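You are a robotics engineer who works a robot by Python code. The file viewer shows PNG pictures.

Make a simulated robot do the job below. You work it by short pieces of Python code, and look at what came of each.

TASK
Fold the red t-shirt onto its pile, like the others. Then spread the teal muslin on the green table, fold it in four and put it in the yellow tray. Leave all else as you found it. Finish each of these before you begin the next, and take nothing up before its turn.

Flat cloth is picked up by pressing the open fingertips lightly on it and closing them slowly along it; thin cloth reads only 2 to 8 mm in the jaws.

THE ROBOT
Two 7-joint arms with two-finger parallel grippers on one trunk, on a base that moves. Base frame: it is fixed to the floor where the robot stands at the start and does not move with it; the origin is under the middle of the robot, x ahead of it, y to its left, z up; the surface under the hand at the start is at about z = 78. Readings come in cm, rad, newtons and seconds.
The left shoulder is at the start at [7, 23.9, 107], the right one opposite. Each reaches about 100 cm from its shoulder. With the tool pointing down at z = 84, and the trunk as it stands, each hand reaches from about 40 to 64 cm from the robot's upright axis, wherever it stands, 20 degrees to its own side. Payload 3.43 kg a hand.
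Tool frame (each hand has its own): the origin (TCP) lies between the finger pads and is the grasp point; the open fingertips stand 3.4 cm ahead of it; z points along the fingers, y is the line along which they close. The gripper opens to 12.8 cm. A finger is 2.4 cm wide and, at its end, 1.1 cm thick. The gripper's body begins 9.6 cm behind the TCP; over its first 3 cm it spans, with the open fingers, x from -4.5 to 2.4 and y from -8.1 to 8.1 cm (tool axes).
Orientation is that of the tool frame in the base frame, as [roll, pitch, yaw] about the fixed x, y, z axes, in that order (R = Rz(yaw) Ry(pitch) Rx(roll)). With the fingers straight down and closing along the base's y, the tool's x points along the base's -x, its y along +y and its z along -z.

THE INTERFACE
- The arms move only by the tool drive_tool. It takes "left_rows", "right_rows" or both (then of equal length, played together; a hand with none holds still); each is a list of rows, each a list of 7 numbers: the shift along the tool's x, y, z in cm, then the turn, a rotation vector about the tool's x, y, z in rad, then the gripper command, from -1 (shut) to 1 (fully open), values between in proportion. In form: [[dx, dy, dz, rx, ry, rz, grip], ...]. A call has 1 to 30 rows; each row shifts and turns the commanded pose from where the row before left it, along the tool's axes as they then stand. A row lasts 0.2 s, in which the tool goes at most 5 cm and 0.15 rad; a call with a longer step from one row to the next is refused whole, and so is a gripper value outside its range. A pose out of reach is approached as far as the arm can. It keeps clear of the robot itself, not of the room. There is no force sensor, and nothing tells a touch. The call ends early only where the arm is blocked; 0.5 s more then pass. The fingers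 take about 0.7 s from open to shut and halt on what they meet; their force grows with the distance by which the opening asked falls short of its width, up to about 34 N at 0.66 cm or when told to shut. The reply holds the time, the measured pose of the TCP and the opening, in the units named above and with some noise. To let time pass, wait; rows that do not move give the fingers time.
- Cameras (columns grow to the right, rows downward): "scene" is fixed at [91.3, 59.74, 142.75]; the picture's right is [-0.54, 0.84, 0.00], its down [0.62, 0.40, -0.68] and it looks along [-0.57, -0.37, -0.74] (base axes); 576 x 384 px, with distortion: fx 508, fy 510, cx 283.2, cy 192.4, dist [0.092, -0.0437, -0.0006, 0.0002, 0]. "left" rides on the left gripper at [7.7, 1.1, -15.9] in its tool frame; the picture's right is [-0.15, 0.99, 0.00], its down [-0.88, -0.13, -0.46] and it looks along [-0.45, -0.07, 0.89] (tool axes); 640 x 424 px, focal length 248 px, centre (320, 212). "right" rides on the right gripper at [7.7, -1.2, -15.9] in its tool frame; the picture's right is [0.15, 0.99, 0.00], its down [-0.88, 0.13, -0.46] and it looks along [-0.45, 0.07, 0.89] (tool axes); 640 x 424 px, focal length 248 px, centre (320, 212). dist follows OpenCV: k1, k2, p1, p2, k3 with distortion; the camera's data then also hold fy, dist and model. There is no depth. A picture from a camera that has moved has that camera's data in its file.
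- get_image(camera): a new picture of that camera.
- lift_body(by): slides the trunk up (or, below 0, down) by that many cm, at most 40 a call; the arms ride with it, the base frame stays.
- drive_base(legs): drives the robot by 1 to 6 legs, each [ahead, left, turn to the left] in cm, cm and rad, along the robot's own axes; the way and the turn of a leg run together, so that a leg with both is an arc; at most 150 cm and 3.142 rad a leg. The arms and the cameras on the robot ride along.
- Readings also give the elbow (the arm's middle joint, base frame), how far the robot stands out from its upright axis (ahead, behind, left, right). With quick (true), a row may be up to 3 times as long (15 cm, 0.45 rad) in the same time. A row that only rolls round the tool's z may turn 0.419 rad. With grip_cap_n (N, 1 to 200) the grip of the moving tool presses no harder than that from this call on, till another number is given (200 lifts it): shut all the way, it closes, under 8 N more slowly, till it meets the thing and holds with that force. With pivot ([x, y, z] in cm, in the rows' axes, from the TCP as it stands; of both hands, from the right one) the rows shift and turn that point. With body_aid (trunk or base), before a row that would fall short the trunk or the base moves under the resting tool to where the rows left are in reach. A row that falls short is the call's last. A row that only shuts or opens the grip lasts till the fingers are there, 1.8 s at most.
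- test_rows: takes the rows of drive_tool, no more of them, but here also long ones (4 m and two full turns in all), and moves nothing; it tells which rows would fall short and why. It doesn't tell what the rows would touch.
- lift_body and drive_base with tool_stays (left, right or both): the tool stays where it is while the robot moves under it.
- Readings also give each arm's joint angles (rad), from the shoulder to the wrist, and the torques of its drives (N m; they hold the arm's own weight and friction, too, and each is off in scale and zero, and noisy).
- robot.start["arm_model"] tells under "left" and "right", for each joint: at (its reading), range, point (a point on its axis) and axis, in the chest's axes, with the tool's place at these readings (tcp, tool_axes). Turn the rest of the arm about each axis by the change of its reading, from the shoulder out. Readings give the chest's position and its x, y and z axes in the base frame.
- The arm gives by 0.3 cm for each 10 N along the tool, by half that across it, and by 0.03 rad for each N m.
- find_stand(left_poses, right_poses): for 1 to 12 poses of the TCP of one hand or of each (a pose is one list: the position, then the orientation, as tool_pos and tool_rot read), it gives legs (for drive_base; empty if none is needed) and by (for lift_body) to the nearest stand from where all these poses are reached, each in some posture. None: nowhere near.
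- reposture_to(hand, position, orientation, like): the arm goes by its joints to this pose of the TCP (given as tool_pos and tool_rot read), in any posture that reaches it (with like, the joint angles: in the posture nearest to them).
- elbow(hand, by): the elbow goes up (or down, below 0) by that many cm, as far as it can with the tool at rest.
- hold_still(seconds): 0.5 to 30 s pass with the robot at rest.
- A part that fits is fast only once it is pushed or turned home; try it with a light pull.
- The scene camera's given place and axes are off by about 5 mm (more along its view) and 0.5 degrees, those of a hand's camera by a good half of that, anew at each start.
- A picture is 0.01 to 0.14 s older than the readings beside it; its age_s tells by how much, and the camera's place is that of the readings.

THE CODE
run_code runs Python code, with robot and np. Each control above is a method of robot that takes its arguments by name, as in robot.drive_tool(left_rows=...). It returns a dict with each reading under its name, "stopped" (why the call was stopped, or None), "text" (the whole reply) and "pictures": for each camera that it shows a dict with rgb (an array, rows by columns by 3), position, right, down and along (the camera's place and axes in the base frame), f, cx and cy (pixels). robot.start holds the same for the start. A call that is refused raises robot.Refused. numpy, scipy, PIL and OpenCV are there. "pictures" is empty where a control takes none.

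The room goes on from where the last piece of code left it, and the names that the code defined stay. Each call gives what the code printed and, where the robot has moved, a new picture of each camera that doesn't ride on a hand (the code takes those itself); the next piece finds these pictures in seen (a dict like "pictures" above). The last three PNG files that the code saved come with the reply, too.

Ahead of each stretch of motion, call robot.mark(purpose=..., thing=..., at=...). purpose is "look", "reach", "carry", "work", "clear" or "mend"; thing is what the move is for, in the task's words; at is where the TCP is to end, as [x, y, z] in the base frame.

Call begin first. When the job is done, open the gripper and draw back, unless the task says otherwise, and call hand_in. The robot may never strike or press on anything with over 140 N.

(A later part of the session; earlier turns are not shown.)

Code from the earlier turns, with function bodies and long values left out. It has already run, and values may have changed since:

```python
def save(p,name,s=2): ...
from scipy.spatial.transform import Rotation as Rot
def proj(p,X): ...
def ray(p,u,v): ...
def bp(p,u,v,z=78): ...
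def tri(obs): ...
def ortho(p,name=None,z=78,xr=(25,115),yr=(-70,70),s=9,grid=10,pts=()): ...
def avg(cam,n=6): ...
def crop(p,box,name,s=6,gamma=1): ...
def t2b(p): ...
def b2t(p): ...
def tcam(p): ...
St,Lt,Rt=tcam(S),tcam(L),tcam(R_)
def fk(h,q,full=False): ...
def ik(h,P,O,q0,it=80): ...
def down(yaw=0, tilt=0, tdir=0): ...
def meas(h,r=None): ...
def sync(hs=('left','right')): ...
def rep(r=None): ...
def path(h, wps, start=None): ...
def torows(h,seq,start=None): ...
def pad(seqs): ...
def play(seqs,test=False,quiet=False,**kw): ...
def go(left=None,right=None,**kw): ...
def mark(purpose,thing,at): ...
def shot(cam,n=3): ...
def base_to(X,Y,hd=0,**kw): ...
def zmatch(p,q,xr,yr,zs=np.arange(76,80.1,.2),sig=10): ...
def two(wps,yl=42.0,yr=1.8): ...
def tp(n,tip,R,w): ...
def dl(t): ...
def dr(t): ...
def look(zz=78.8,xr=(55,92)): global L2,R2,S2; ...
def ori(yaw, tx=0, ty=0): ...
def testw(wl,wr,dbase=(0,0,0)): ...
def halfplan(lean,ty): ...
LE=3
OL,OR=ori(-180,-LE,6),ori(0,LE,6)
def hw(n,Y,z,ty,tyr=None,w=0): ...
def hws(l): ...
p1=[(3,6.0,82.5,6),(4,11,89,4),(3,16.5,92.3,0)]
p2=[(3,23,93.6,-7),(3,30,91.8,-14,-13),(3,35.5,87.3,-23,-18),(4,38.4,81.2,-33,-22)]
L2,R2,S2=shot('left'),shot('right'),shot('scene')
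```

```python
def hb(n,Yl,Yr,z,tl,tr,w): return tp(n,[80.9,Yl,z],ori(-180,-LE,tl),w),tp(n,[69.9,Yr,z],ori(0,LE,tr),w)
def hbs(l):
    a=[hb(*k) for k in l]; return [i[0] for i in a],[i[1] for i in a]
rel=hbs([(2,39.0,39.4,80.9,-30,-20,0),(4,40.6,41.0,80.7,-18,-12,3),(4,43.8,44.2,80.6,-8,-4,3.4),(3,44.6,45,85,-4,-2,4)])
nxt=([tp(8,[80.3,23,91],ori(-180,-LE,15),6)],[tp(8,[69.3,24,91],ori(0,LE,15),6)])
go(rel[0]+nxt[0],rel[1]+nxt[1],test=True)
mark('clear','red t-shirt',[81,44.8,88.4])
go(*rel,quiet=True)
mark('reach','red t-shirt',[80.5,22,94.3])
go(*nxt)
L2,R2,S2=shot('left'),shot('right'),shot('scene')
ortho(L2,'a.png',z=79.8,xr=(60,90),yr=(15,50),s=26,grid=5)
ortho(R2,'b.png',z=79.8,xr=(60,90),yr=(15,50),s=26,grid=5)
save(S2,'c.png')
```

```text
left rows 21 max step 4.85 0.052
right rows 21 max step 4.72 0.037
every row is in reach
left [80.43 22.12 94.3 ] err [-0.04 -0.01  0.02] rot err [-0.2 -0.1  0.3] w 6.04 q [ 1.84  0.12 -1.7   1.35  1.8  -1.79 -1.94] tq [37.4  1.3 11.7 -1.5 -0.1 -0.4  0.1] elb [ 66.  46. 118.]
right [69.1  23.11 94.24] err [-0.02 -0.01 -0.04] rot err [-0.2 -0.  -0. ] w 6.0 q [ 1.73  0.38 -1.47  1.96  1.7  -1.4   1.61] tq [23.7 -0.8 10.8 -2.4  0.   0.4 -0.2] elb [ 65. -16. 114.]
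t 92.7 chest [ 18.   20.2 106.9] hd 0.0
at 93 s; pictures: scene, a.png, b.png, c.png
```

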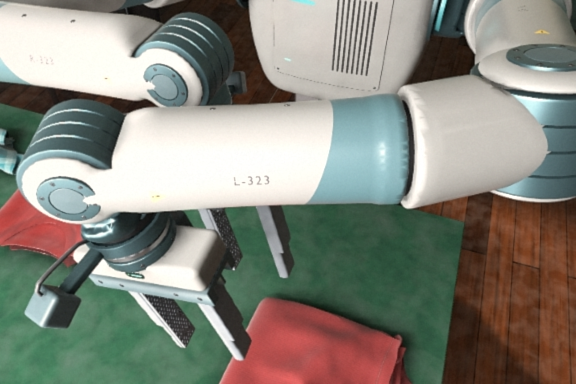

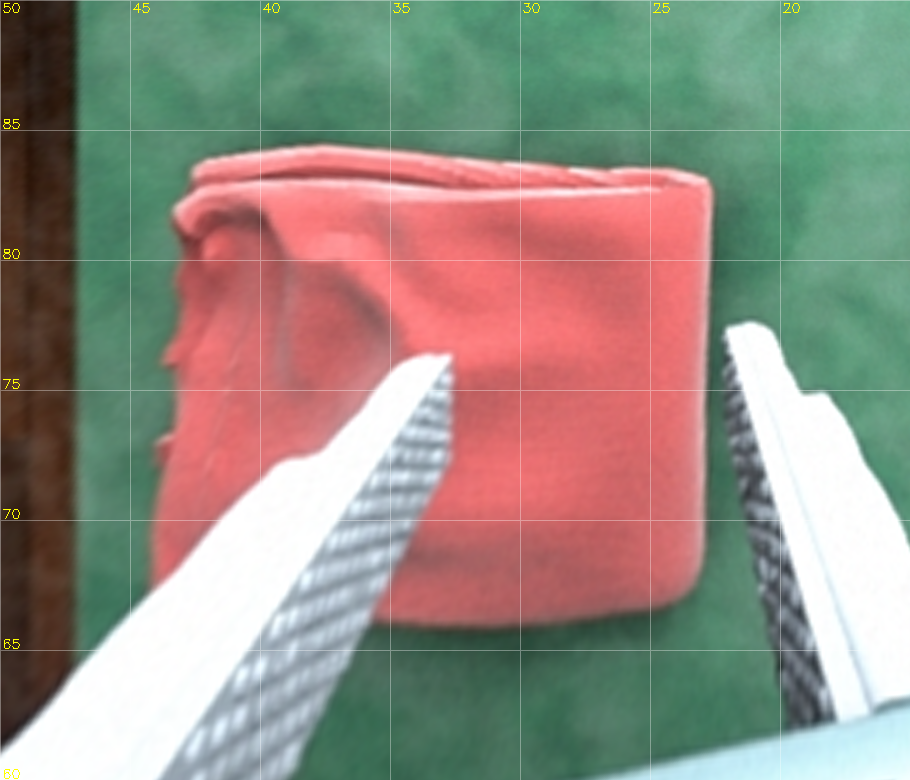

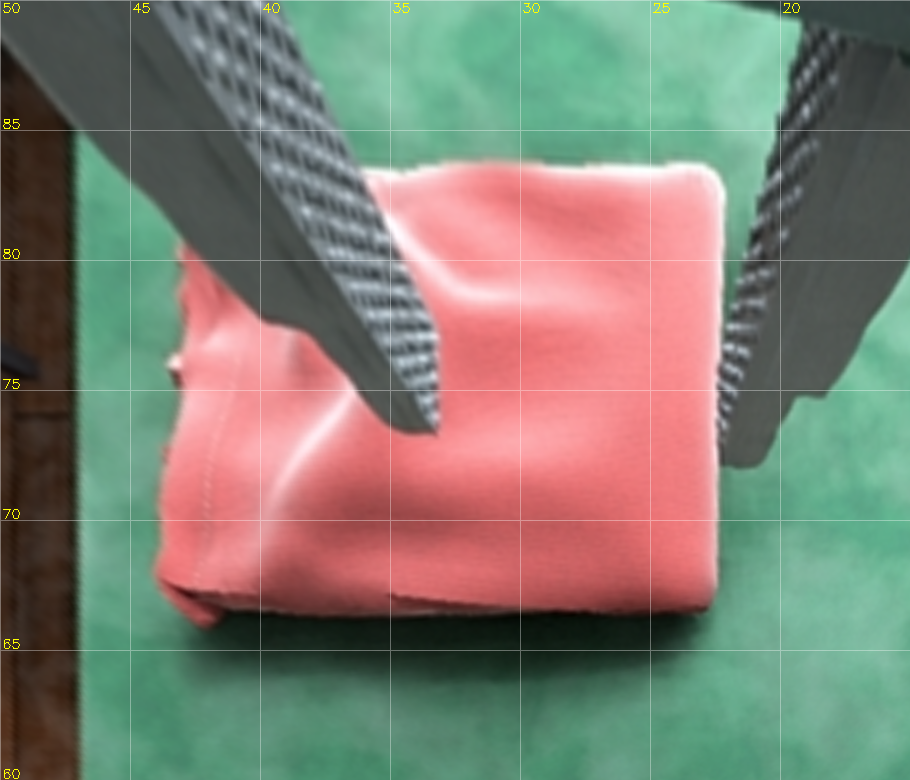

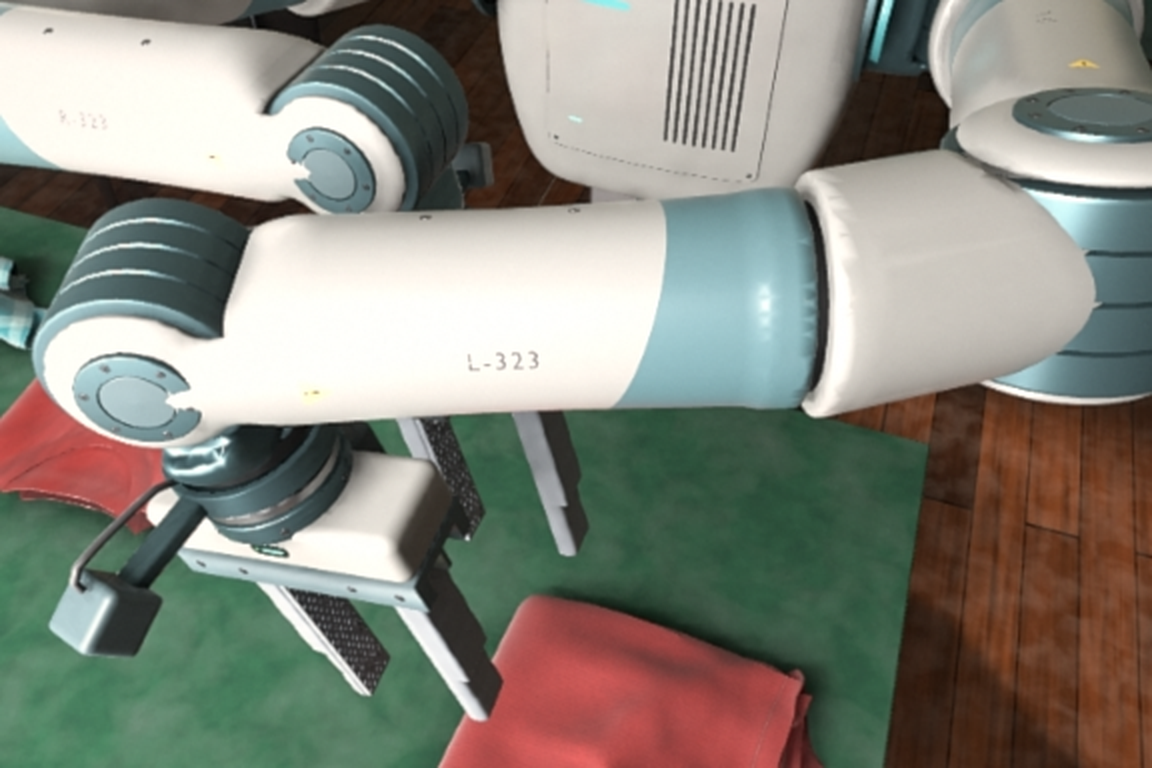

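```python
for uv in[(122,225),(318,170),(578,167)]: print(bp(St,uv[0]/2,uv[1]/2,0).round(0))
save(Rt,'a.png',2)
crop(Rt,(0,60,200,360),'a.png',4,3)
crop(Lt,(0,230,160,424),'b.png',5,3)
save(R2,'c.png')
PY=-12.9
def pl(n,X,z,tx,w=0,Yc=PY,rz=3,sp=5.6):
    Q=Rot.from_euler('z',np.radians(rz)).as_matrix()
    c=np.array([X,Yc,z])
    return tp(n,c+Q@[0,sp,0],Q@ori(-90,tx,-LE),w),tp(n,c+Q@[0,-sp,0],Q@ori(90,tx,LE),w)
def pls(l):
    a=[pl(*k) for k in l]; return [i[0] for i in a],[i[1] for i in a]
for B in[(2,-10),(0,-10),(4,-12),(-3,-12)]:
  for tx in (35,45):
    a=pls([(1,B[0]+59,103,0),(1,76.5,103,15),(1,76,99,20),(1,65,92,30),(1,53,83,tx),(1,47,83,tx)])
    print(B,tx,testw(*a,dbase=np.array([B[0]-17.5,B[1]-19.8,0]))[:400])
```

```text
[ -31. -114.    0.]
[-64. -85.   0.]
[-87. -28.   0.]
(2, -10) 35 left hand would fall short: row 6 (row 6: joint 4 at its end (1 is at the shoulder); short by 0.5 cm and 0.0 rad; the last pose is in reach with the trunk moved by 5.0 cm; with body_aid the robot looks for a place from which the rows are in reach)
right hand would fall short: row 6 (row 6: joint 4 at its end (1 is at the shoulder); short by 5.5 cm and 0.0 rad; the last pose is in reach with the tr
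(2, -10) 45 left hand would fall short: row 6 (row 6: joint 4 at its end (1 is at the shoulder); short by 3.1 cm and 0.0 rad; the last pose is in reach with the trunk moved by 10.0 cm; with body_aid the robot looks for a place from which the rows are in reach)
right hand would fall short: row 5, 6 (row 5: joint 4 at its end (1 is at the shoulder); short by 2.8 cm and 0.052 rad; the last pose is in reach with 
(0, -10) 35 right hand would fall short: row 6 (row 6: joint 4 at its end (1 is at the shoulder); short by 3.5 cm and 0.0 rad; the last pose is in reach with the trunk moved by 15.0 cm; with body_aid the robot looks for a place from which the rows are in reach)
(0, -10) 45 left hand would fall short: row 6 (row 6: joint 4 at its end (1 is at the shoulder); short by 1.2 cm and 0.0 rad; the last pose is in reach with the trunk moved by 5.0 cm; with body_aid the robot looks for a place from which the rows are in reach)
right hand would fall short: row 5, 6 (row 5: joint 4 at its end (1 is at the shoulder); short by 0.8 cm and 0.017 rad; the last pose is in reach with t
(4, -12) 35 left hand would fall short: row 6 (row 6: joint 4 at its end (1 is at the shoulder); short by 4.1 cm and 0.0 rad; the last pose is in reach with the trunk moved by 15.0 cm; with body_aid the robot looks for a place from which the rows are in reach)
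right hand would fall short: row 5, 6 (row 5: joint 4 at its end (1 is at the shoulder); short by 0.5 cm and 0.0 rad; the last pose is in reach with th
(4, -12) 45 left hand would fall short: row 5, 6 (row 5: joint 4 at its end (1 is at the shoulder); short by 1.1 cm and 0.017 rad; the last pose is in reach with the trunk moved by 15.0 cm; with body_aid the robot looks for a place from which the rows are in reach)
right hand would fall short: row 5, 6 (row 5: joint 4 at its end (1 is at the shoulder); short by 3.8 cm and 0.07 rad; the last pose is in reach w
(-3, -12) 35 every row is in reach
(-3, -12) 45 right hand would fall short: row 6 (row 6: joint 4 at its end (1 is at the shoulder); short by 2.7 cm and 0.0 rad; the last pose is in reach with the trunk moved by 10.0 cm; with body_aid the robot looks for a place from which the rows are in reach)
at 93 s; pictures: scene, a.png, b.png, c.png
```

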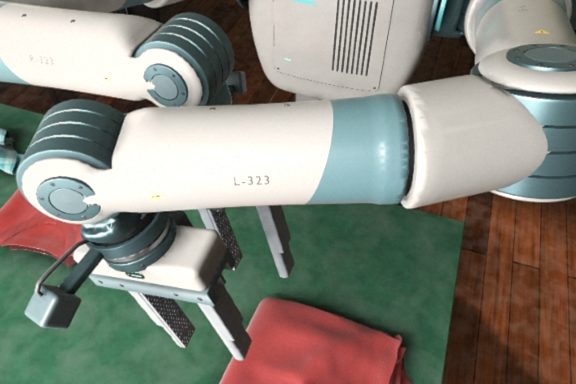

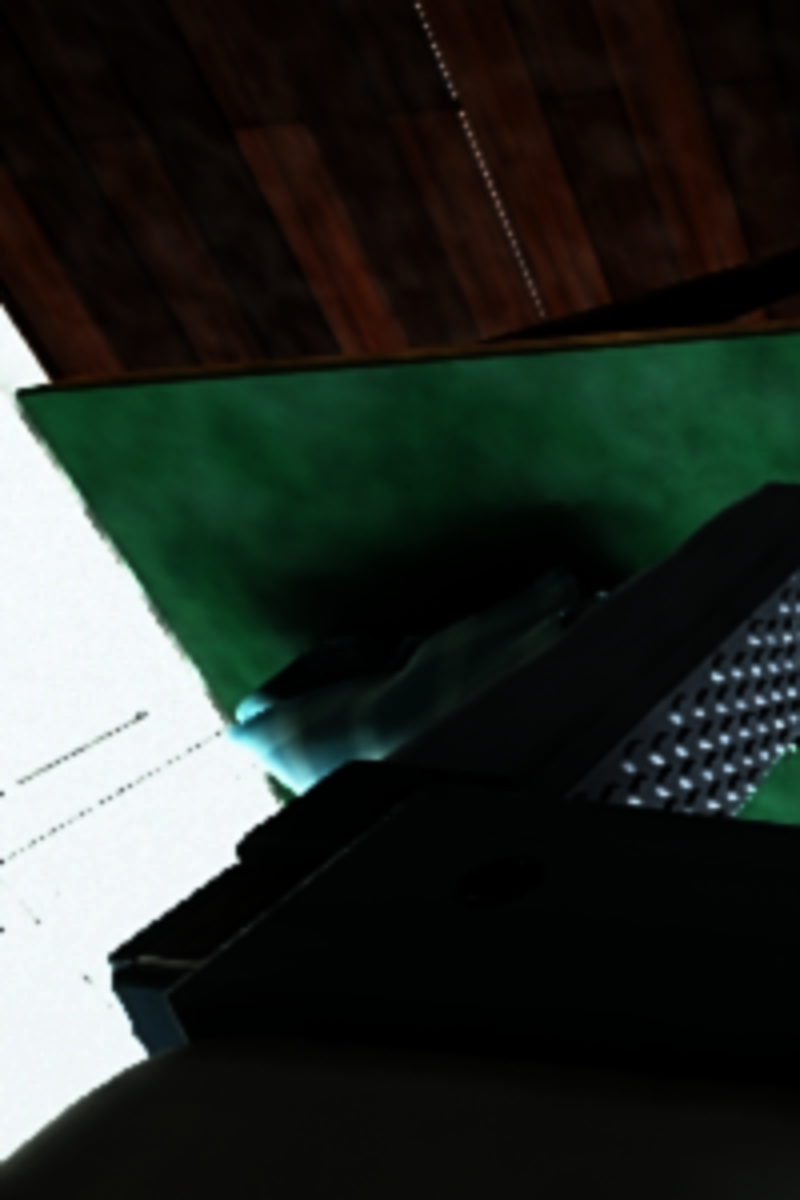

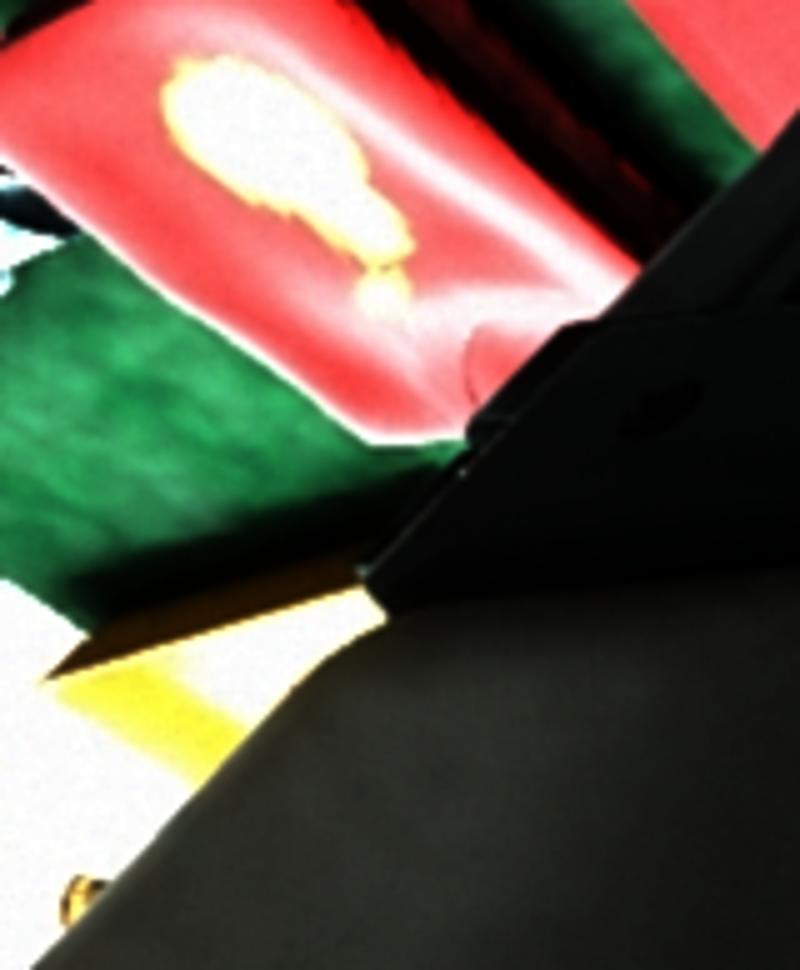

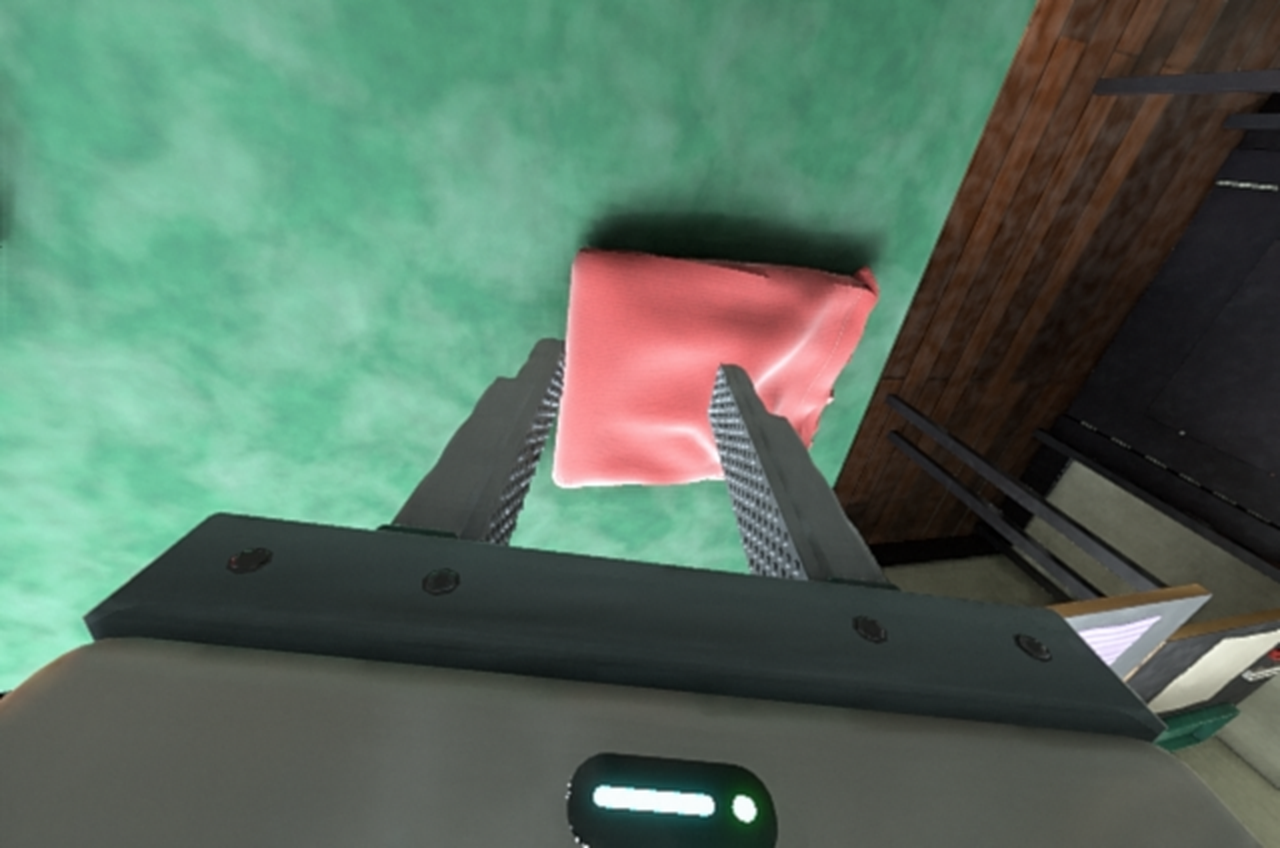

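```python
def fe(n,Y,z,ty,w): return tp(n,[80.6,Y,z],ori(-180,-LE,ty),w),tp(n,[69.4,Y,z],ori(0,LE,ty),w)
def fes(l):
    a=[fe(*k) for k in l]; return [i[0] for i in a],[i[1] for i in a]
g1=[(5,24.0,82.5,10,5),(4,24.15,78.42,10,5)]
g2=[(4,25.0,78.52,16,3.3),(5,25.9,78.72,30,1.5),(2,25.9,78.75,30,0),(2,25.9,78.75,30,0)]
go(*fes(g1+g2),test=True)
mark('reach','red t-shirt',[80.8,23.6,81.8])
go(*fes(g1))
mark('work','red t-shirt',[80.8,24.2,81.7])
go(*fes(g2))
L2,R2,S2=shot('left'),shot('right'),shot('scene')
crop(L2,(200,90,440,290),'a.png',4);crop(R2,(200,90,440,290),'b.png',4)
```

```text
left rows 22 max step 2.03 0.049
right rows 22 max step 1.99 0.049
every row is in reach
left [80.67 23.57 81.99] err [-0.1   0.01  0.23] rot err [ 0.1 -0.1 -0. ] w 5.0 q [ 1.66  0.2  -1.75  1.44  1.66 -1.6  -1.92] tq [33.5 -1.  10.  -0.7  0.1  0.3  0. ] elb [ 67.  50. 110.]
right [69.19 23.56 82.02] err [-0.03  0.    0.26] rot err [-0.  -0.1  0. ] w 5.0 q [ 1.58  0.33 -1.63  1.96  1.49 -1.35  1.65] tq [20.5 -1.9  8.5 -0.   0.5  0.4 -0.2] elb [ 66. -14. 107.]
t 94.8 chest [ 17.9  20.2 107. ] hd 0.0
left [80.69 24.17 81.78] err [-0.08 -0.03  0.09] rot err [ 0.2  0.1 -0.1] w 0.88 q [ 1.7   0.   -1.93  1.28  1.68 -1.78 -1.92] tq [36.3  0.4  9.  -1.3 -0.1 -0.3  0. ] elb [ 67.  42. 112.]
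right [69.2  24.12 81.77] err [-0.02 -0.08  0.08] rot err [ 0.4 -0.2  0.2] w 0.88 q [ 1.43  0.5  -1.53  2.05  1.4  -1.07  1.57] tq [20.7 -0.1  8.9  0.4  0.2  0.1 -0.2] elb [ 63. -21. 102.]
t 103.2 chest [ 17.9  20.1 107. ] hd 0.0
at 103 s; pictures: scene, a.png, b.png
```

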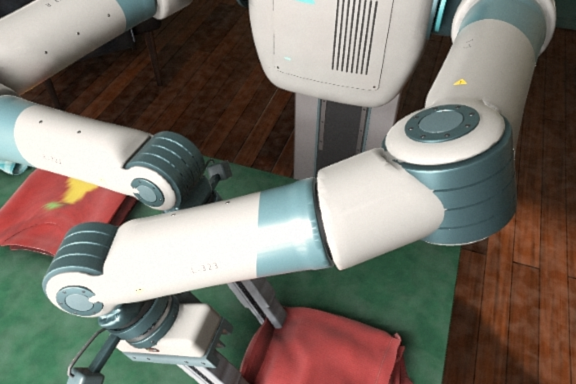

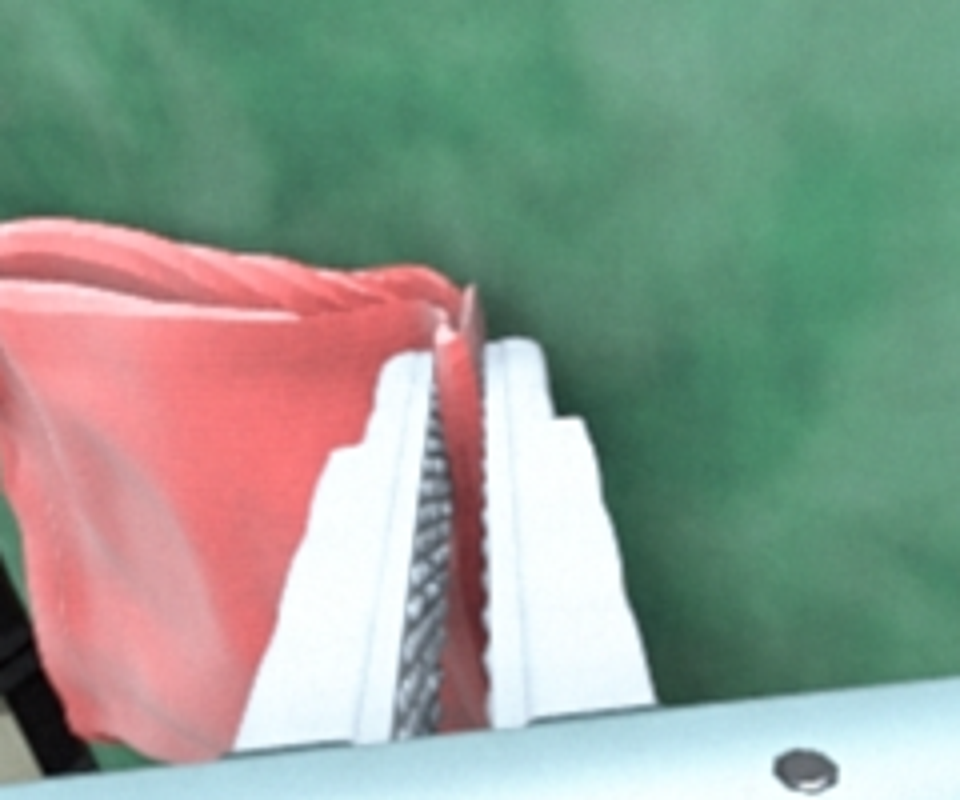

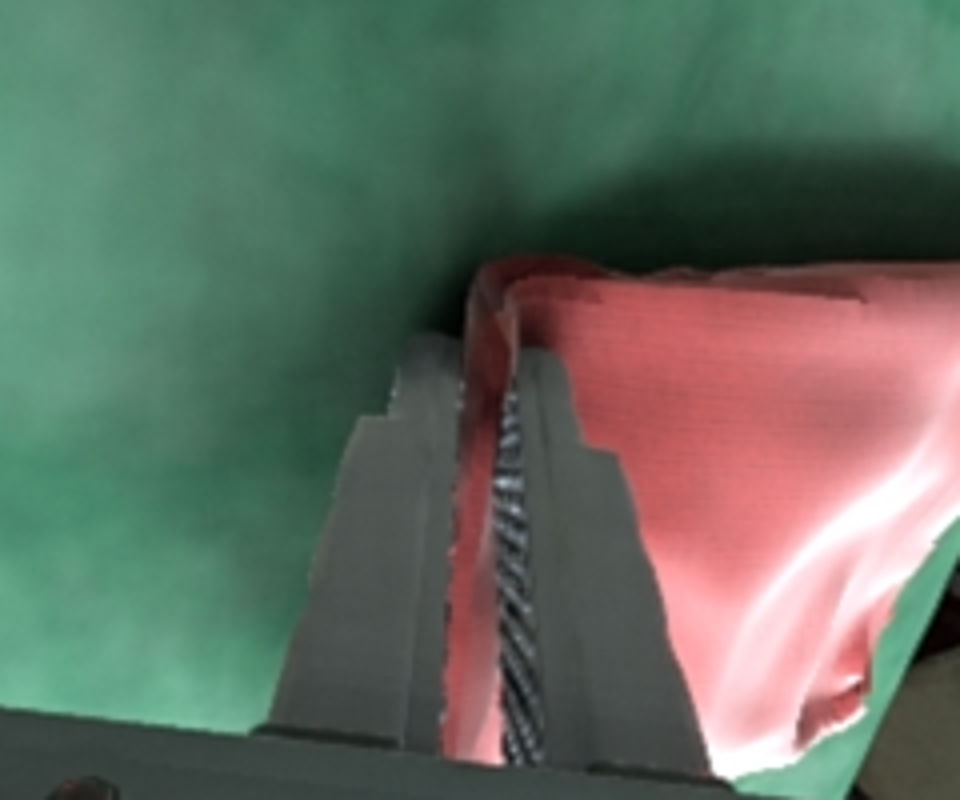

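```python
c1=[(5,75,86,-24,0,28,-90),(5,75,97,-8,0,30,-90),(4,75.5,102.5,0,0,28,-84),(7,78,103.5,0,0,23,-40),(7,80,103.5,5,0,19.5,3)]
go(*pls(c1),test=True)
mark('carry','red t-shirt',[60,-7,107])
go(*pls(c1))
L2,R2,S2=shot('left',1),shot('right',1),shot('scene',1)
crop(L2,(140,60,500,300),'a.png',3);crop(R2,(140,60,500,300),'b.png',3); save(S2,'c.png')
```

```text
left rows 28 max step 2.6 0.11
right rows 28 max step 2.6 0.11
every row is in reach
left [ 79.36  25.24 106.86] err [-0.04 -0.01 -0.02] rot err [ 0. -0. -0.] w 0.8 q [ 2.13  0.34 -1.78  1.53  2.03 -1.5  -0.38] tq [34.6 -0.2 10.6 -3.7 -0.  -0.1  0.1] elb [ 60.  56. 128.]
right [ 80.03  13.78 106.78] err [ 0.02  0.07 -0.1 ] rot err [ 0.1 -0.   0.2] w 0.76 q [ 1.88  0.38 -1.4   1.53  1.79 -1.78 -0.42] tq [25.5 -0.  10.3 -2.4 -0.1  0.2 -0.1] elb [ 63. -17. 120.]
t 109.4 chest [ 18.   20.2 106.9] hd 0.0
at 110 s; pictures: scene, a.png, b.png, c.png
```

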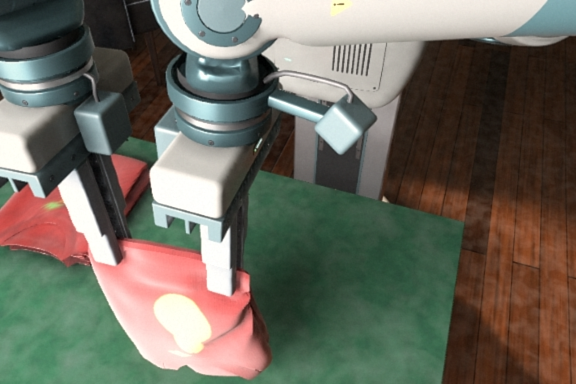

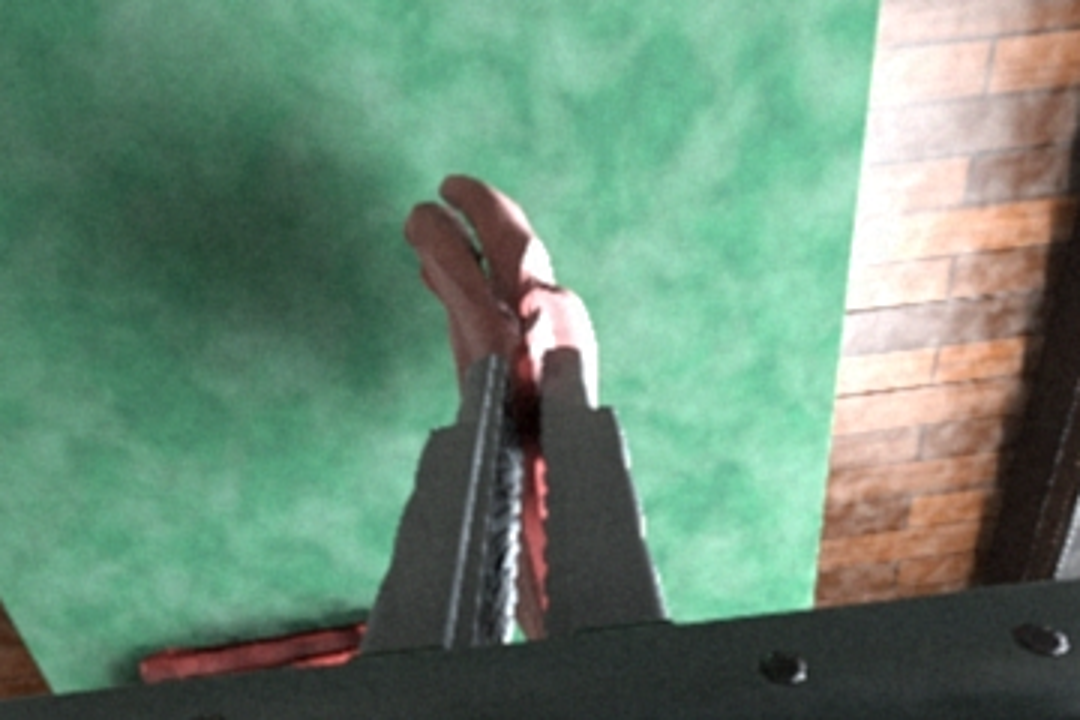

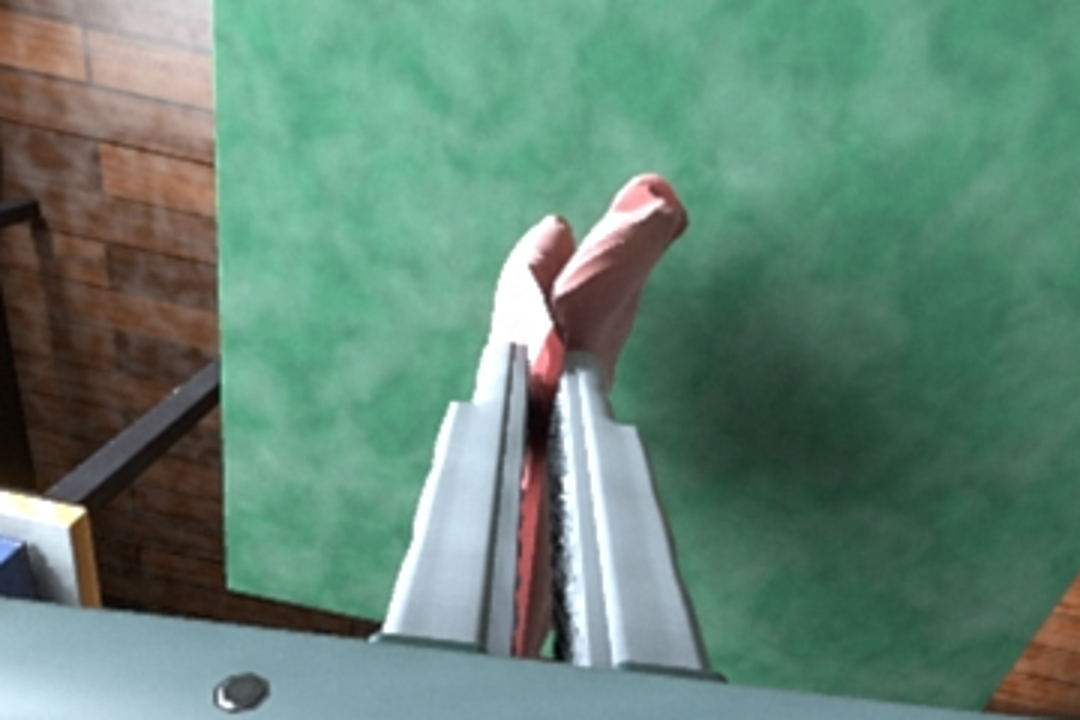

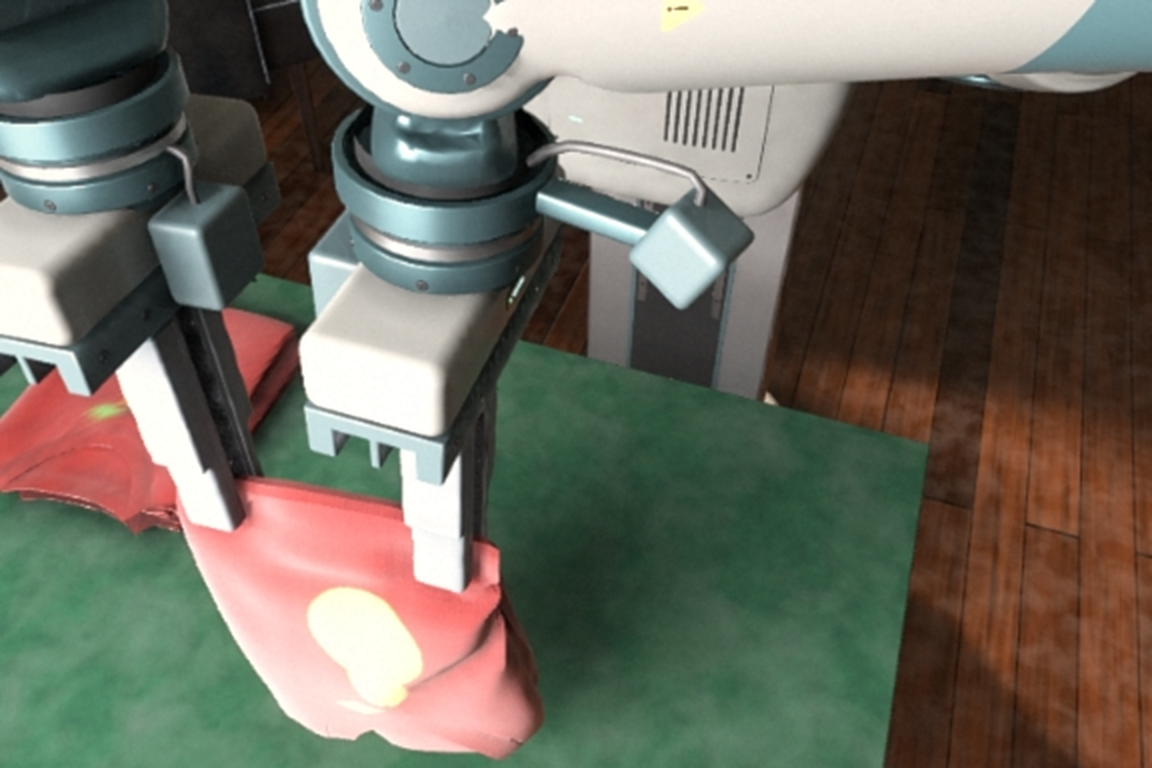

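```python
print('left chest corner',tri([(L2,140+455/3,60+180/3),(S2,515/2,752/2)]))
print('left hem corner',tri([(L2,140+420/3,60+208/3),(S2,542/2,718/2)]))
base_to(-3,-12.6,0)
L2,R2,S2=shot('left'),shot('right'),shot('scene')
save(L2,'a.png');save(R2,'b.png'); crop(S2,(0,60,220,300),'c.png',4,.9)
```

```text
left chest corner (array([77.51638522, 26.45930261, 78.01749101]), [array([0.7, 2.8]), array([3.4, 1. ])])
left hem corner (array([75.38791605, 26.47271945, 79.39851209]), [array([-0.6, -3.8]), array([-4.2, -1.9])])
left [ 59.15  -6.44 106.77] err [0. 0. 0.] rot err [0. 0. 0.] w 0.8 q [ 2.13  0.34 -1.78  1.52  2.03 -1.51 -0.39] tq [35.  -1.  11.9 -3.2  0.   0.   0.1] elb [ 39.  24. 128.]
right [ 59.78 -17.92 106.73] err [0. 0. 0.] rot err [0. 0. 0.] w 0.76 q [ 1.88  0.38 -1.4   1.53  1.79 -1.77 -0.42] tq [26.1  0.1 11.2 -2.3  0.1 -0.1 -0.3] elb [ 43. -48. 120.]
t 113.0 chest [ -2.3 -11.6 106.9] hd 0.3
at 115 s; pictures: scene, a.png, b.png, c.png
```

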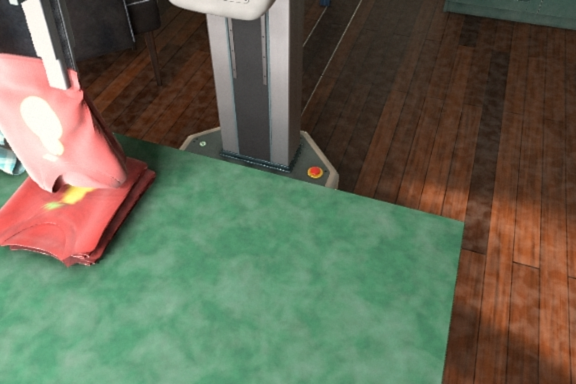

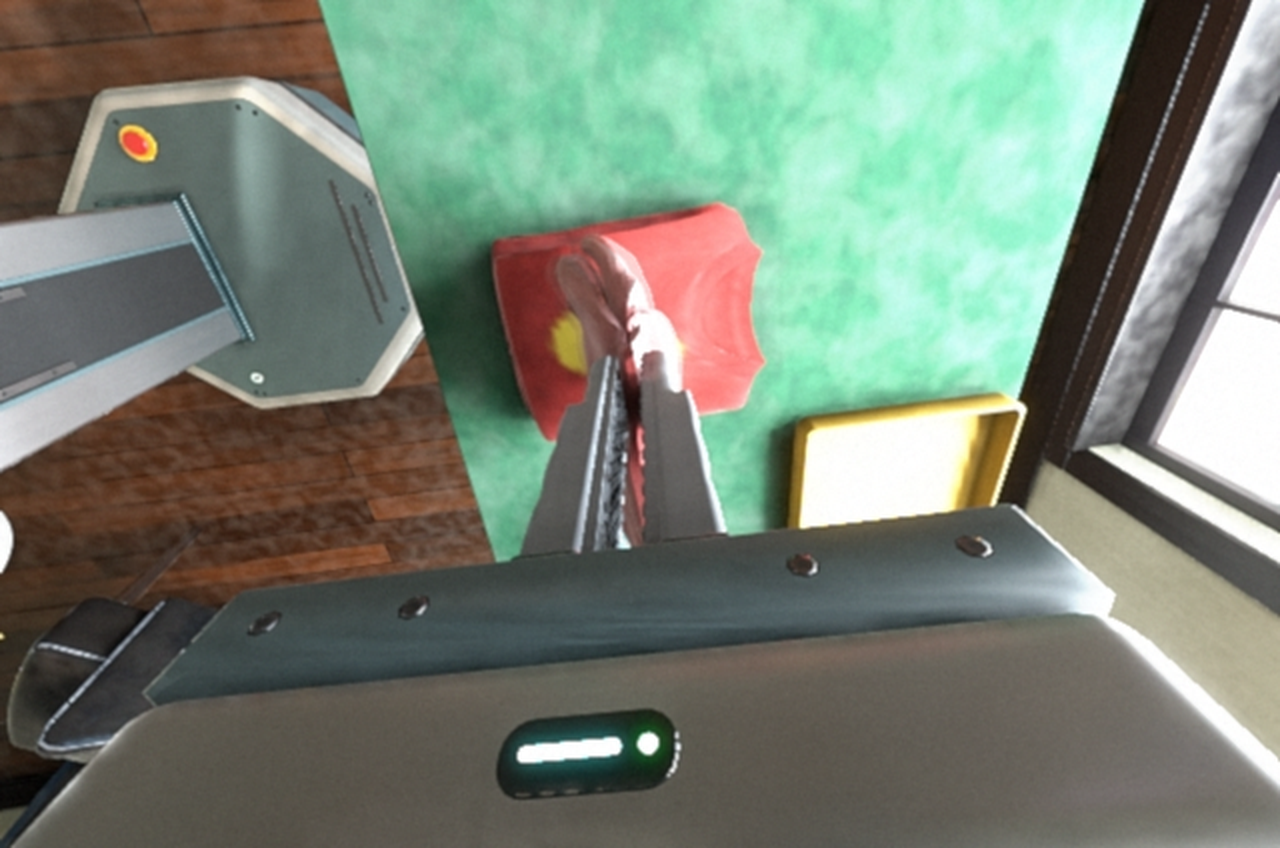

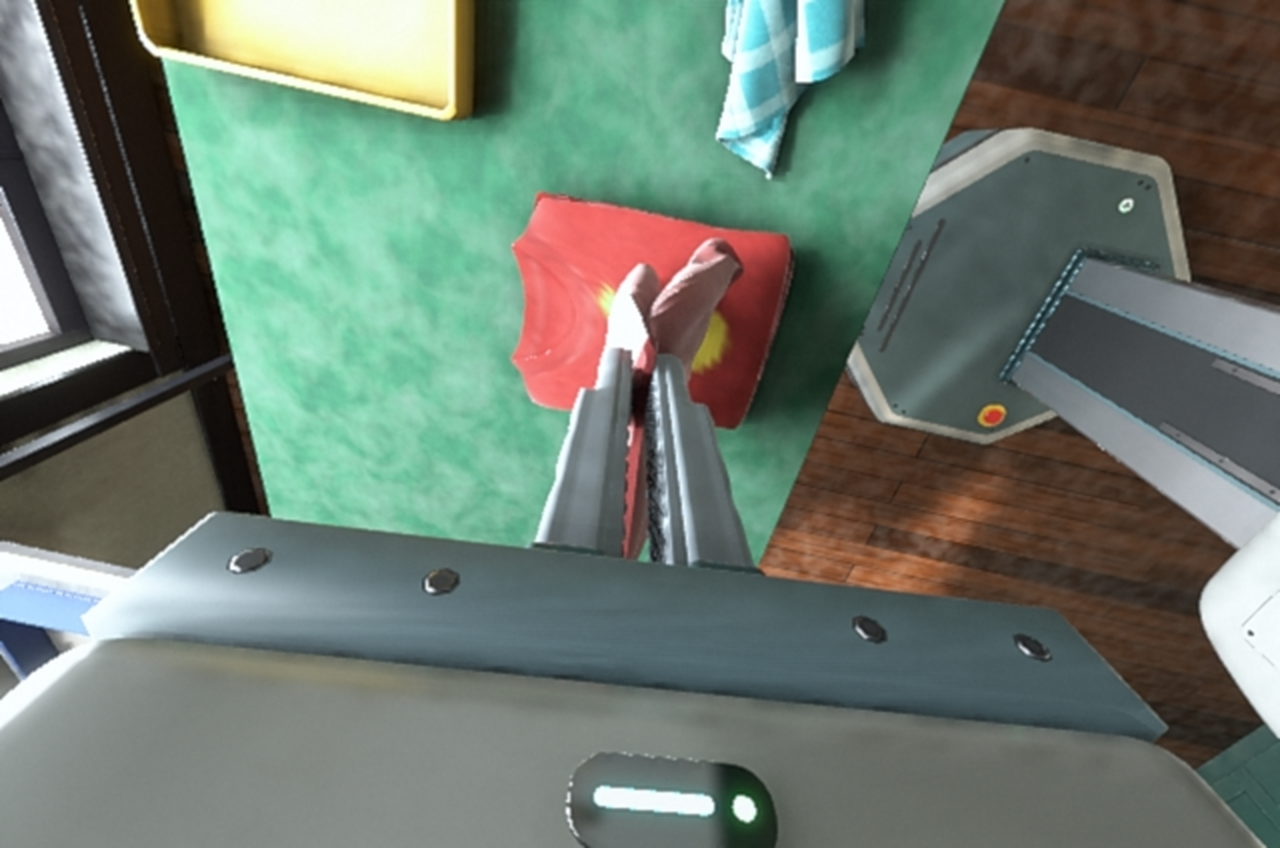

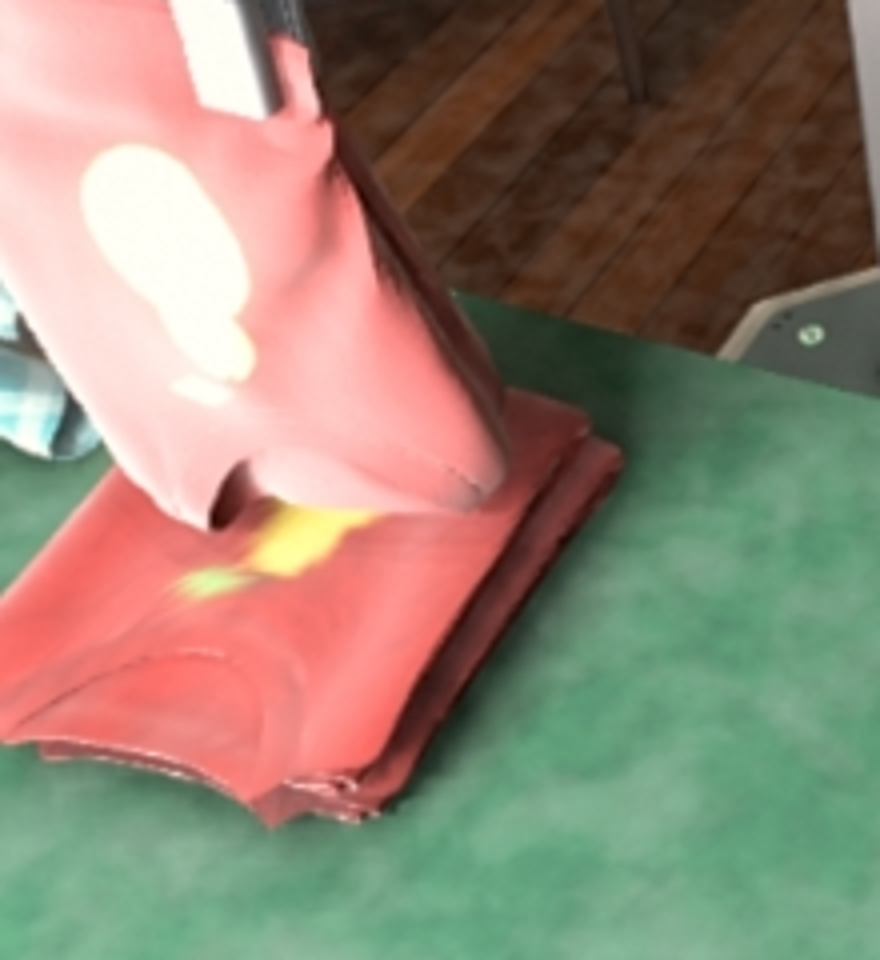

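```python
print('chest corner',tri([(L2,596/2,238/2),(S2,121,185)]))
print('hem corner',tri([(L2,566/2,259/2),(S2,126,168)]))
print('pile collar L',tri([(L2,763/2,252/2),(R2,511/2,360/2),(S2,64,260.5)]))
print('pile collar R',tri([(L2,766/2,361/2),(R2,511/2,246/2)]))
print('pile far R',tri([(L2,745/2,408/2),(R2,539/2,193/2)]))
print('pile near L',tri([(L2,498/2,250/2),(R2,738/2,427/2),(S2,147,164)]))
print('pile near R',tri([(L2,549/2,440/2),(R2,788/2,236/2)]))
print('tray',tri([(L2,806/2,424/2),(R2,452/2,118/2)]),tri([(L2,1024/2,405/2),(R2,156/2,55/2)]))
ortho(L2,'a.png',z=81,xr=(42,102),yr=(-40,5),s=15,grid=5)
ortho(R2,'b.png',z=81,xr=(42,102),yr=(-40,5),s=15,grid=5)
crop(S2,(0,100,150,220),'c.png',8,1.6)
```

```text
chest corner (array([58.49851612, -4.32353036, 83.81158037]), [array([2.2, 2.4]), array([ 3.1, -0.4])])
hem corner (array([55.95949387, -5.10891342, 84.88264459]), [array([0.7, 0.7]), array([ 0.9, -0.1])])
pile collar L (array([72.05266692, -6.66311691, 80.5879043 ]), [array([ 1.5, -2. ]), array([ 1. , -1.2]), array([-0.3, -1.3])])
pile collar R (array([ 72.56854328, -16.69321547,  80.8710596 ]), [array([ 1.2, -0. ]), array([1.4, 0.1])])
pile far R (array([ 70.56616919, -21.17108922,  81.19520364]), [array([ 1.1, -0. ]), array([1.4, 0.2])])
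pile near L (array([50.48251573, -4.93162874, 80.99656596]), [array([0.6, 3. ]), array([-1.9, -0.5]), array([ 3.2, -0.8])])
pile near R (array([ 51.32462857, -22.09724723,  80.99992108]), [array([-0.,  0.]), array([ 0., -0.])])
tray (array([ 77.69777919, -24.7871614 ,  79.80966997]), [array([2.6, 0.2]), array([3.6, 0.7])]) (array([ 99.01890991, -24.55557809,  81.66483491]), [array([0.8, 0.1]), array([1.3, 0.2])])
at 115 s; pictures: a.png, b.png, c.png
```

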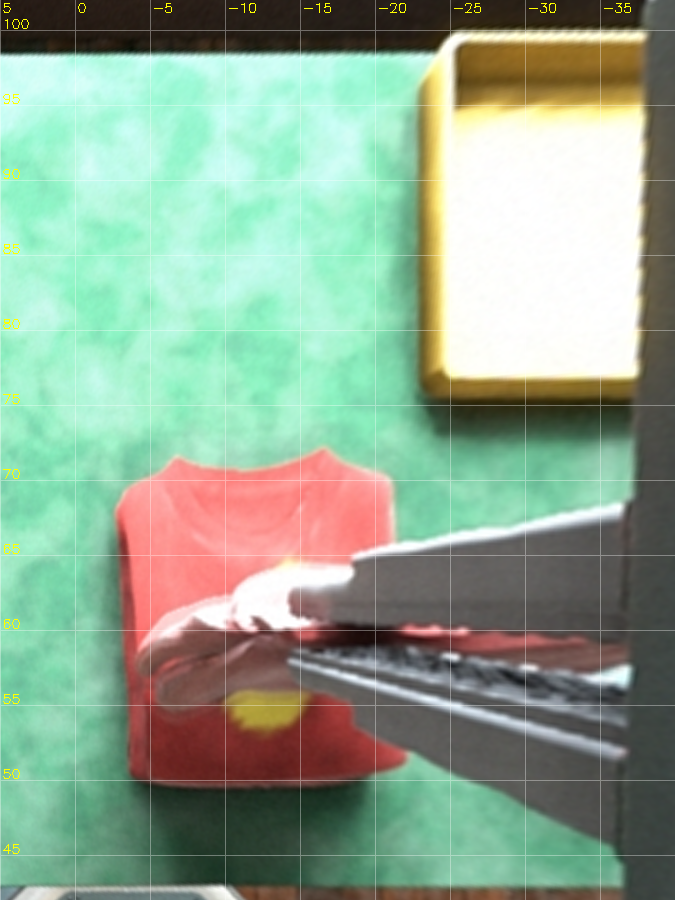

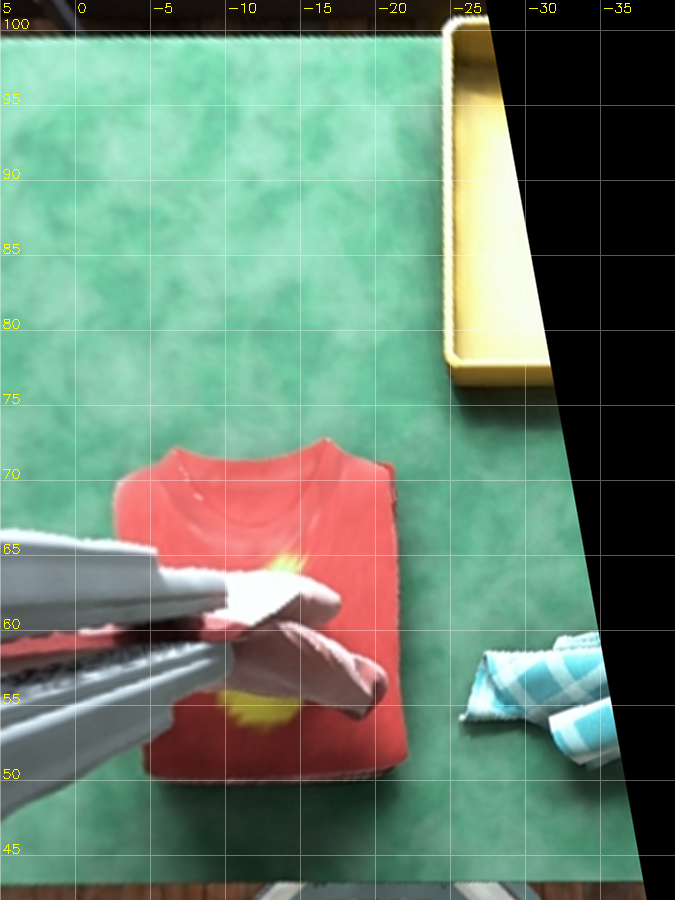

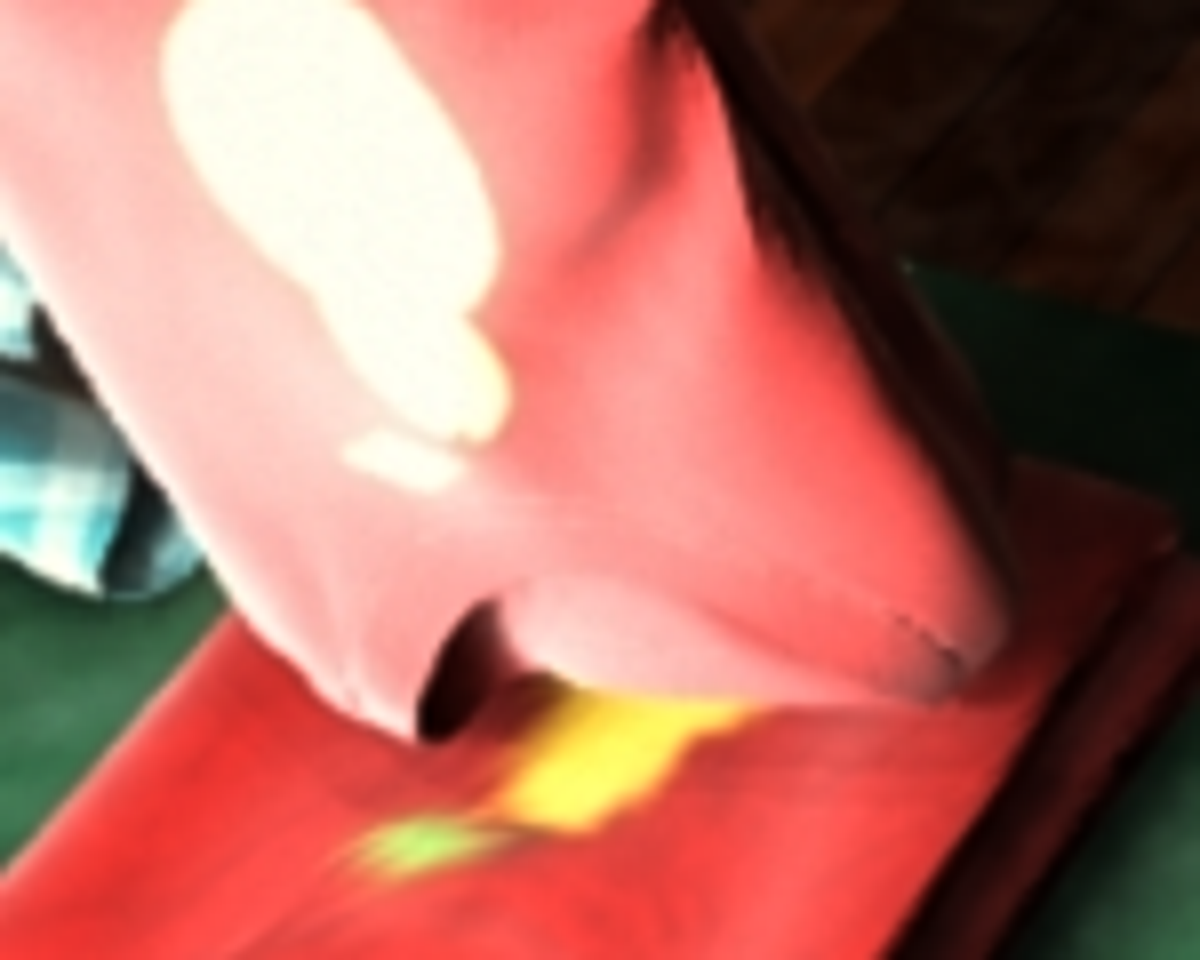

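```python
def py(X): return -13.2+(X-50)*.06
lay=[(n,X,z,tx,0,py(X),3.5) for n,X,z,tx in[(6,73,103.5,14),(4,80.5,102.5,21),(3,80,99.7,21),(5,73.5,99.5,22),(4,67.5,98.5,24),(4,62.5,95.5,27),(4,58.3,91.3,31),(4,55,86.5,35),(3,53.3,83.3,38)]]
go(*pls(lay),test=True)
mark('carry','red t-shirt',[51.2,-7.3,86])
go(*pls(lay[:3]),quiet=True)
go(*pls(lay[3:]))
L2,R2,S2=shot('left'),shot('right'),shot('scene')
ortho(L2,'a.png',z=82.5,xr=(42,82),yr=(-28,4),s=22,grid=5)
ortho(R2,'b.png',z=82.5,xr=(42,82),yr=(-28,4),s=22,grid=5)
crop(S2,(0,80,200,290),'c.png',5,1)
```

```text
left rows 37 max step 2.34 0.031
right rows 37 max step 2.34 0.031
every row is in reach
left [50.74 -7.52 86.06] err [-0.12 -0.12  0.08] rot err [ 0.2 -0.2 -0.2] w 0.8 q [ 1.98  0.26 -2.08  2.32  0.98 -1.35  0.7 ] tq [28.  -0.1  8.2 -0.4 -0.2 -0.6  0. ] elb [ 43.  21. 122.]
right [ 51.45 -18.99  86.03] err [-0.11 -0.13  0.05] rot err [ 0.  -0.5  0.3] w 0.8 q [ 1.6   0.52 -1.69  2.38  0.85 -1.61  0.27] tq [19.5 -0.   9.1 -0.1 -0.3 -0.2 -0.3] elb [ 43. -54. 108.]
t 123.5 chest [ -2.5 -11.8 107. ] hd 0.3
at 123 s; pictures: scene, a.png, b.png, c.png
```

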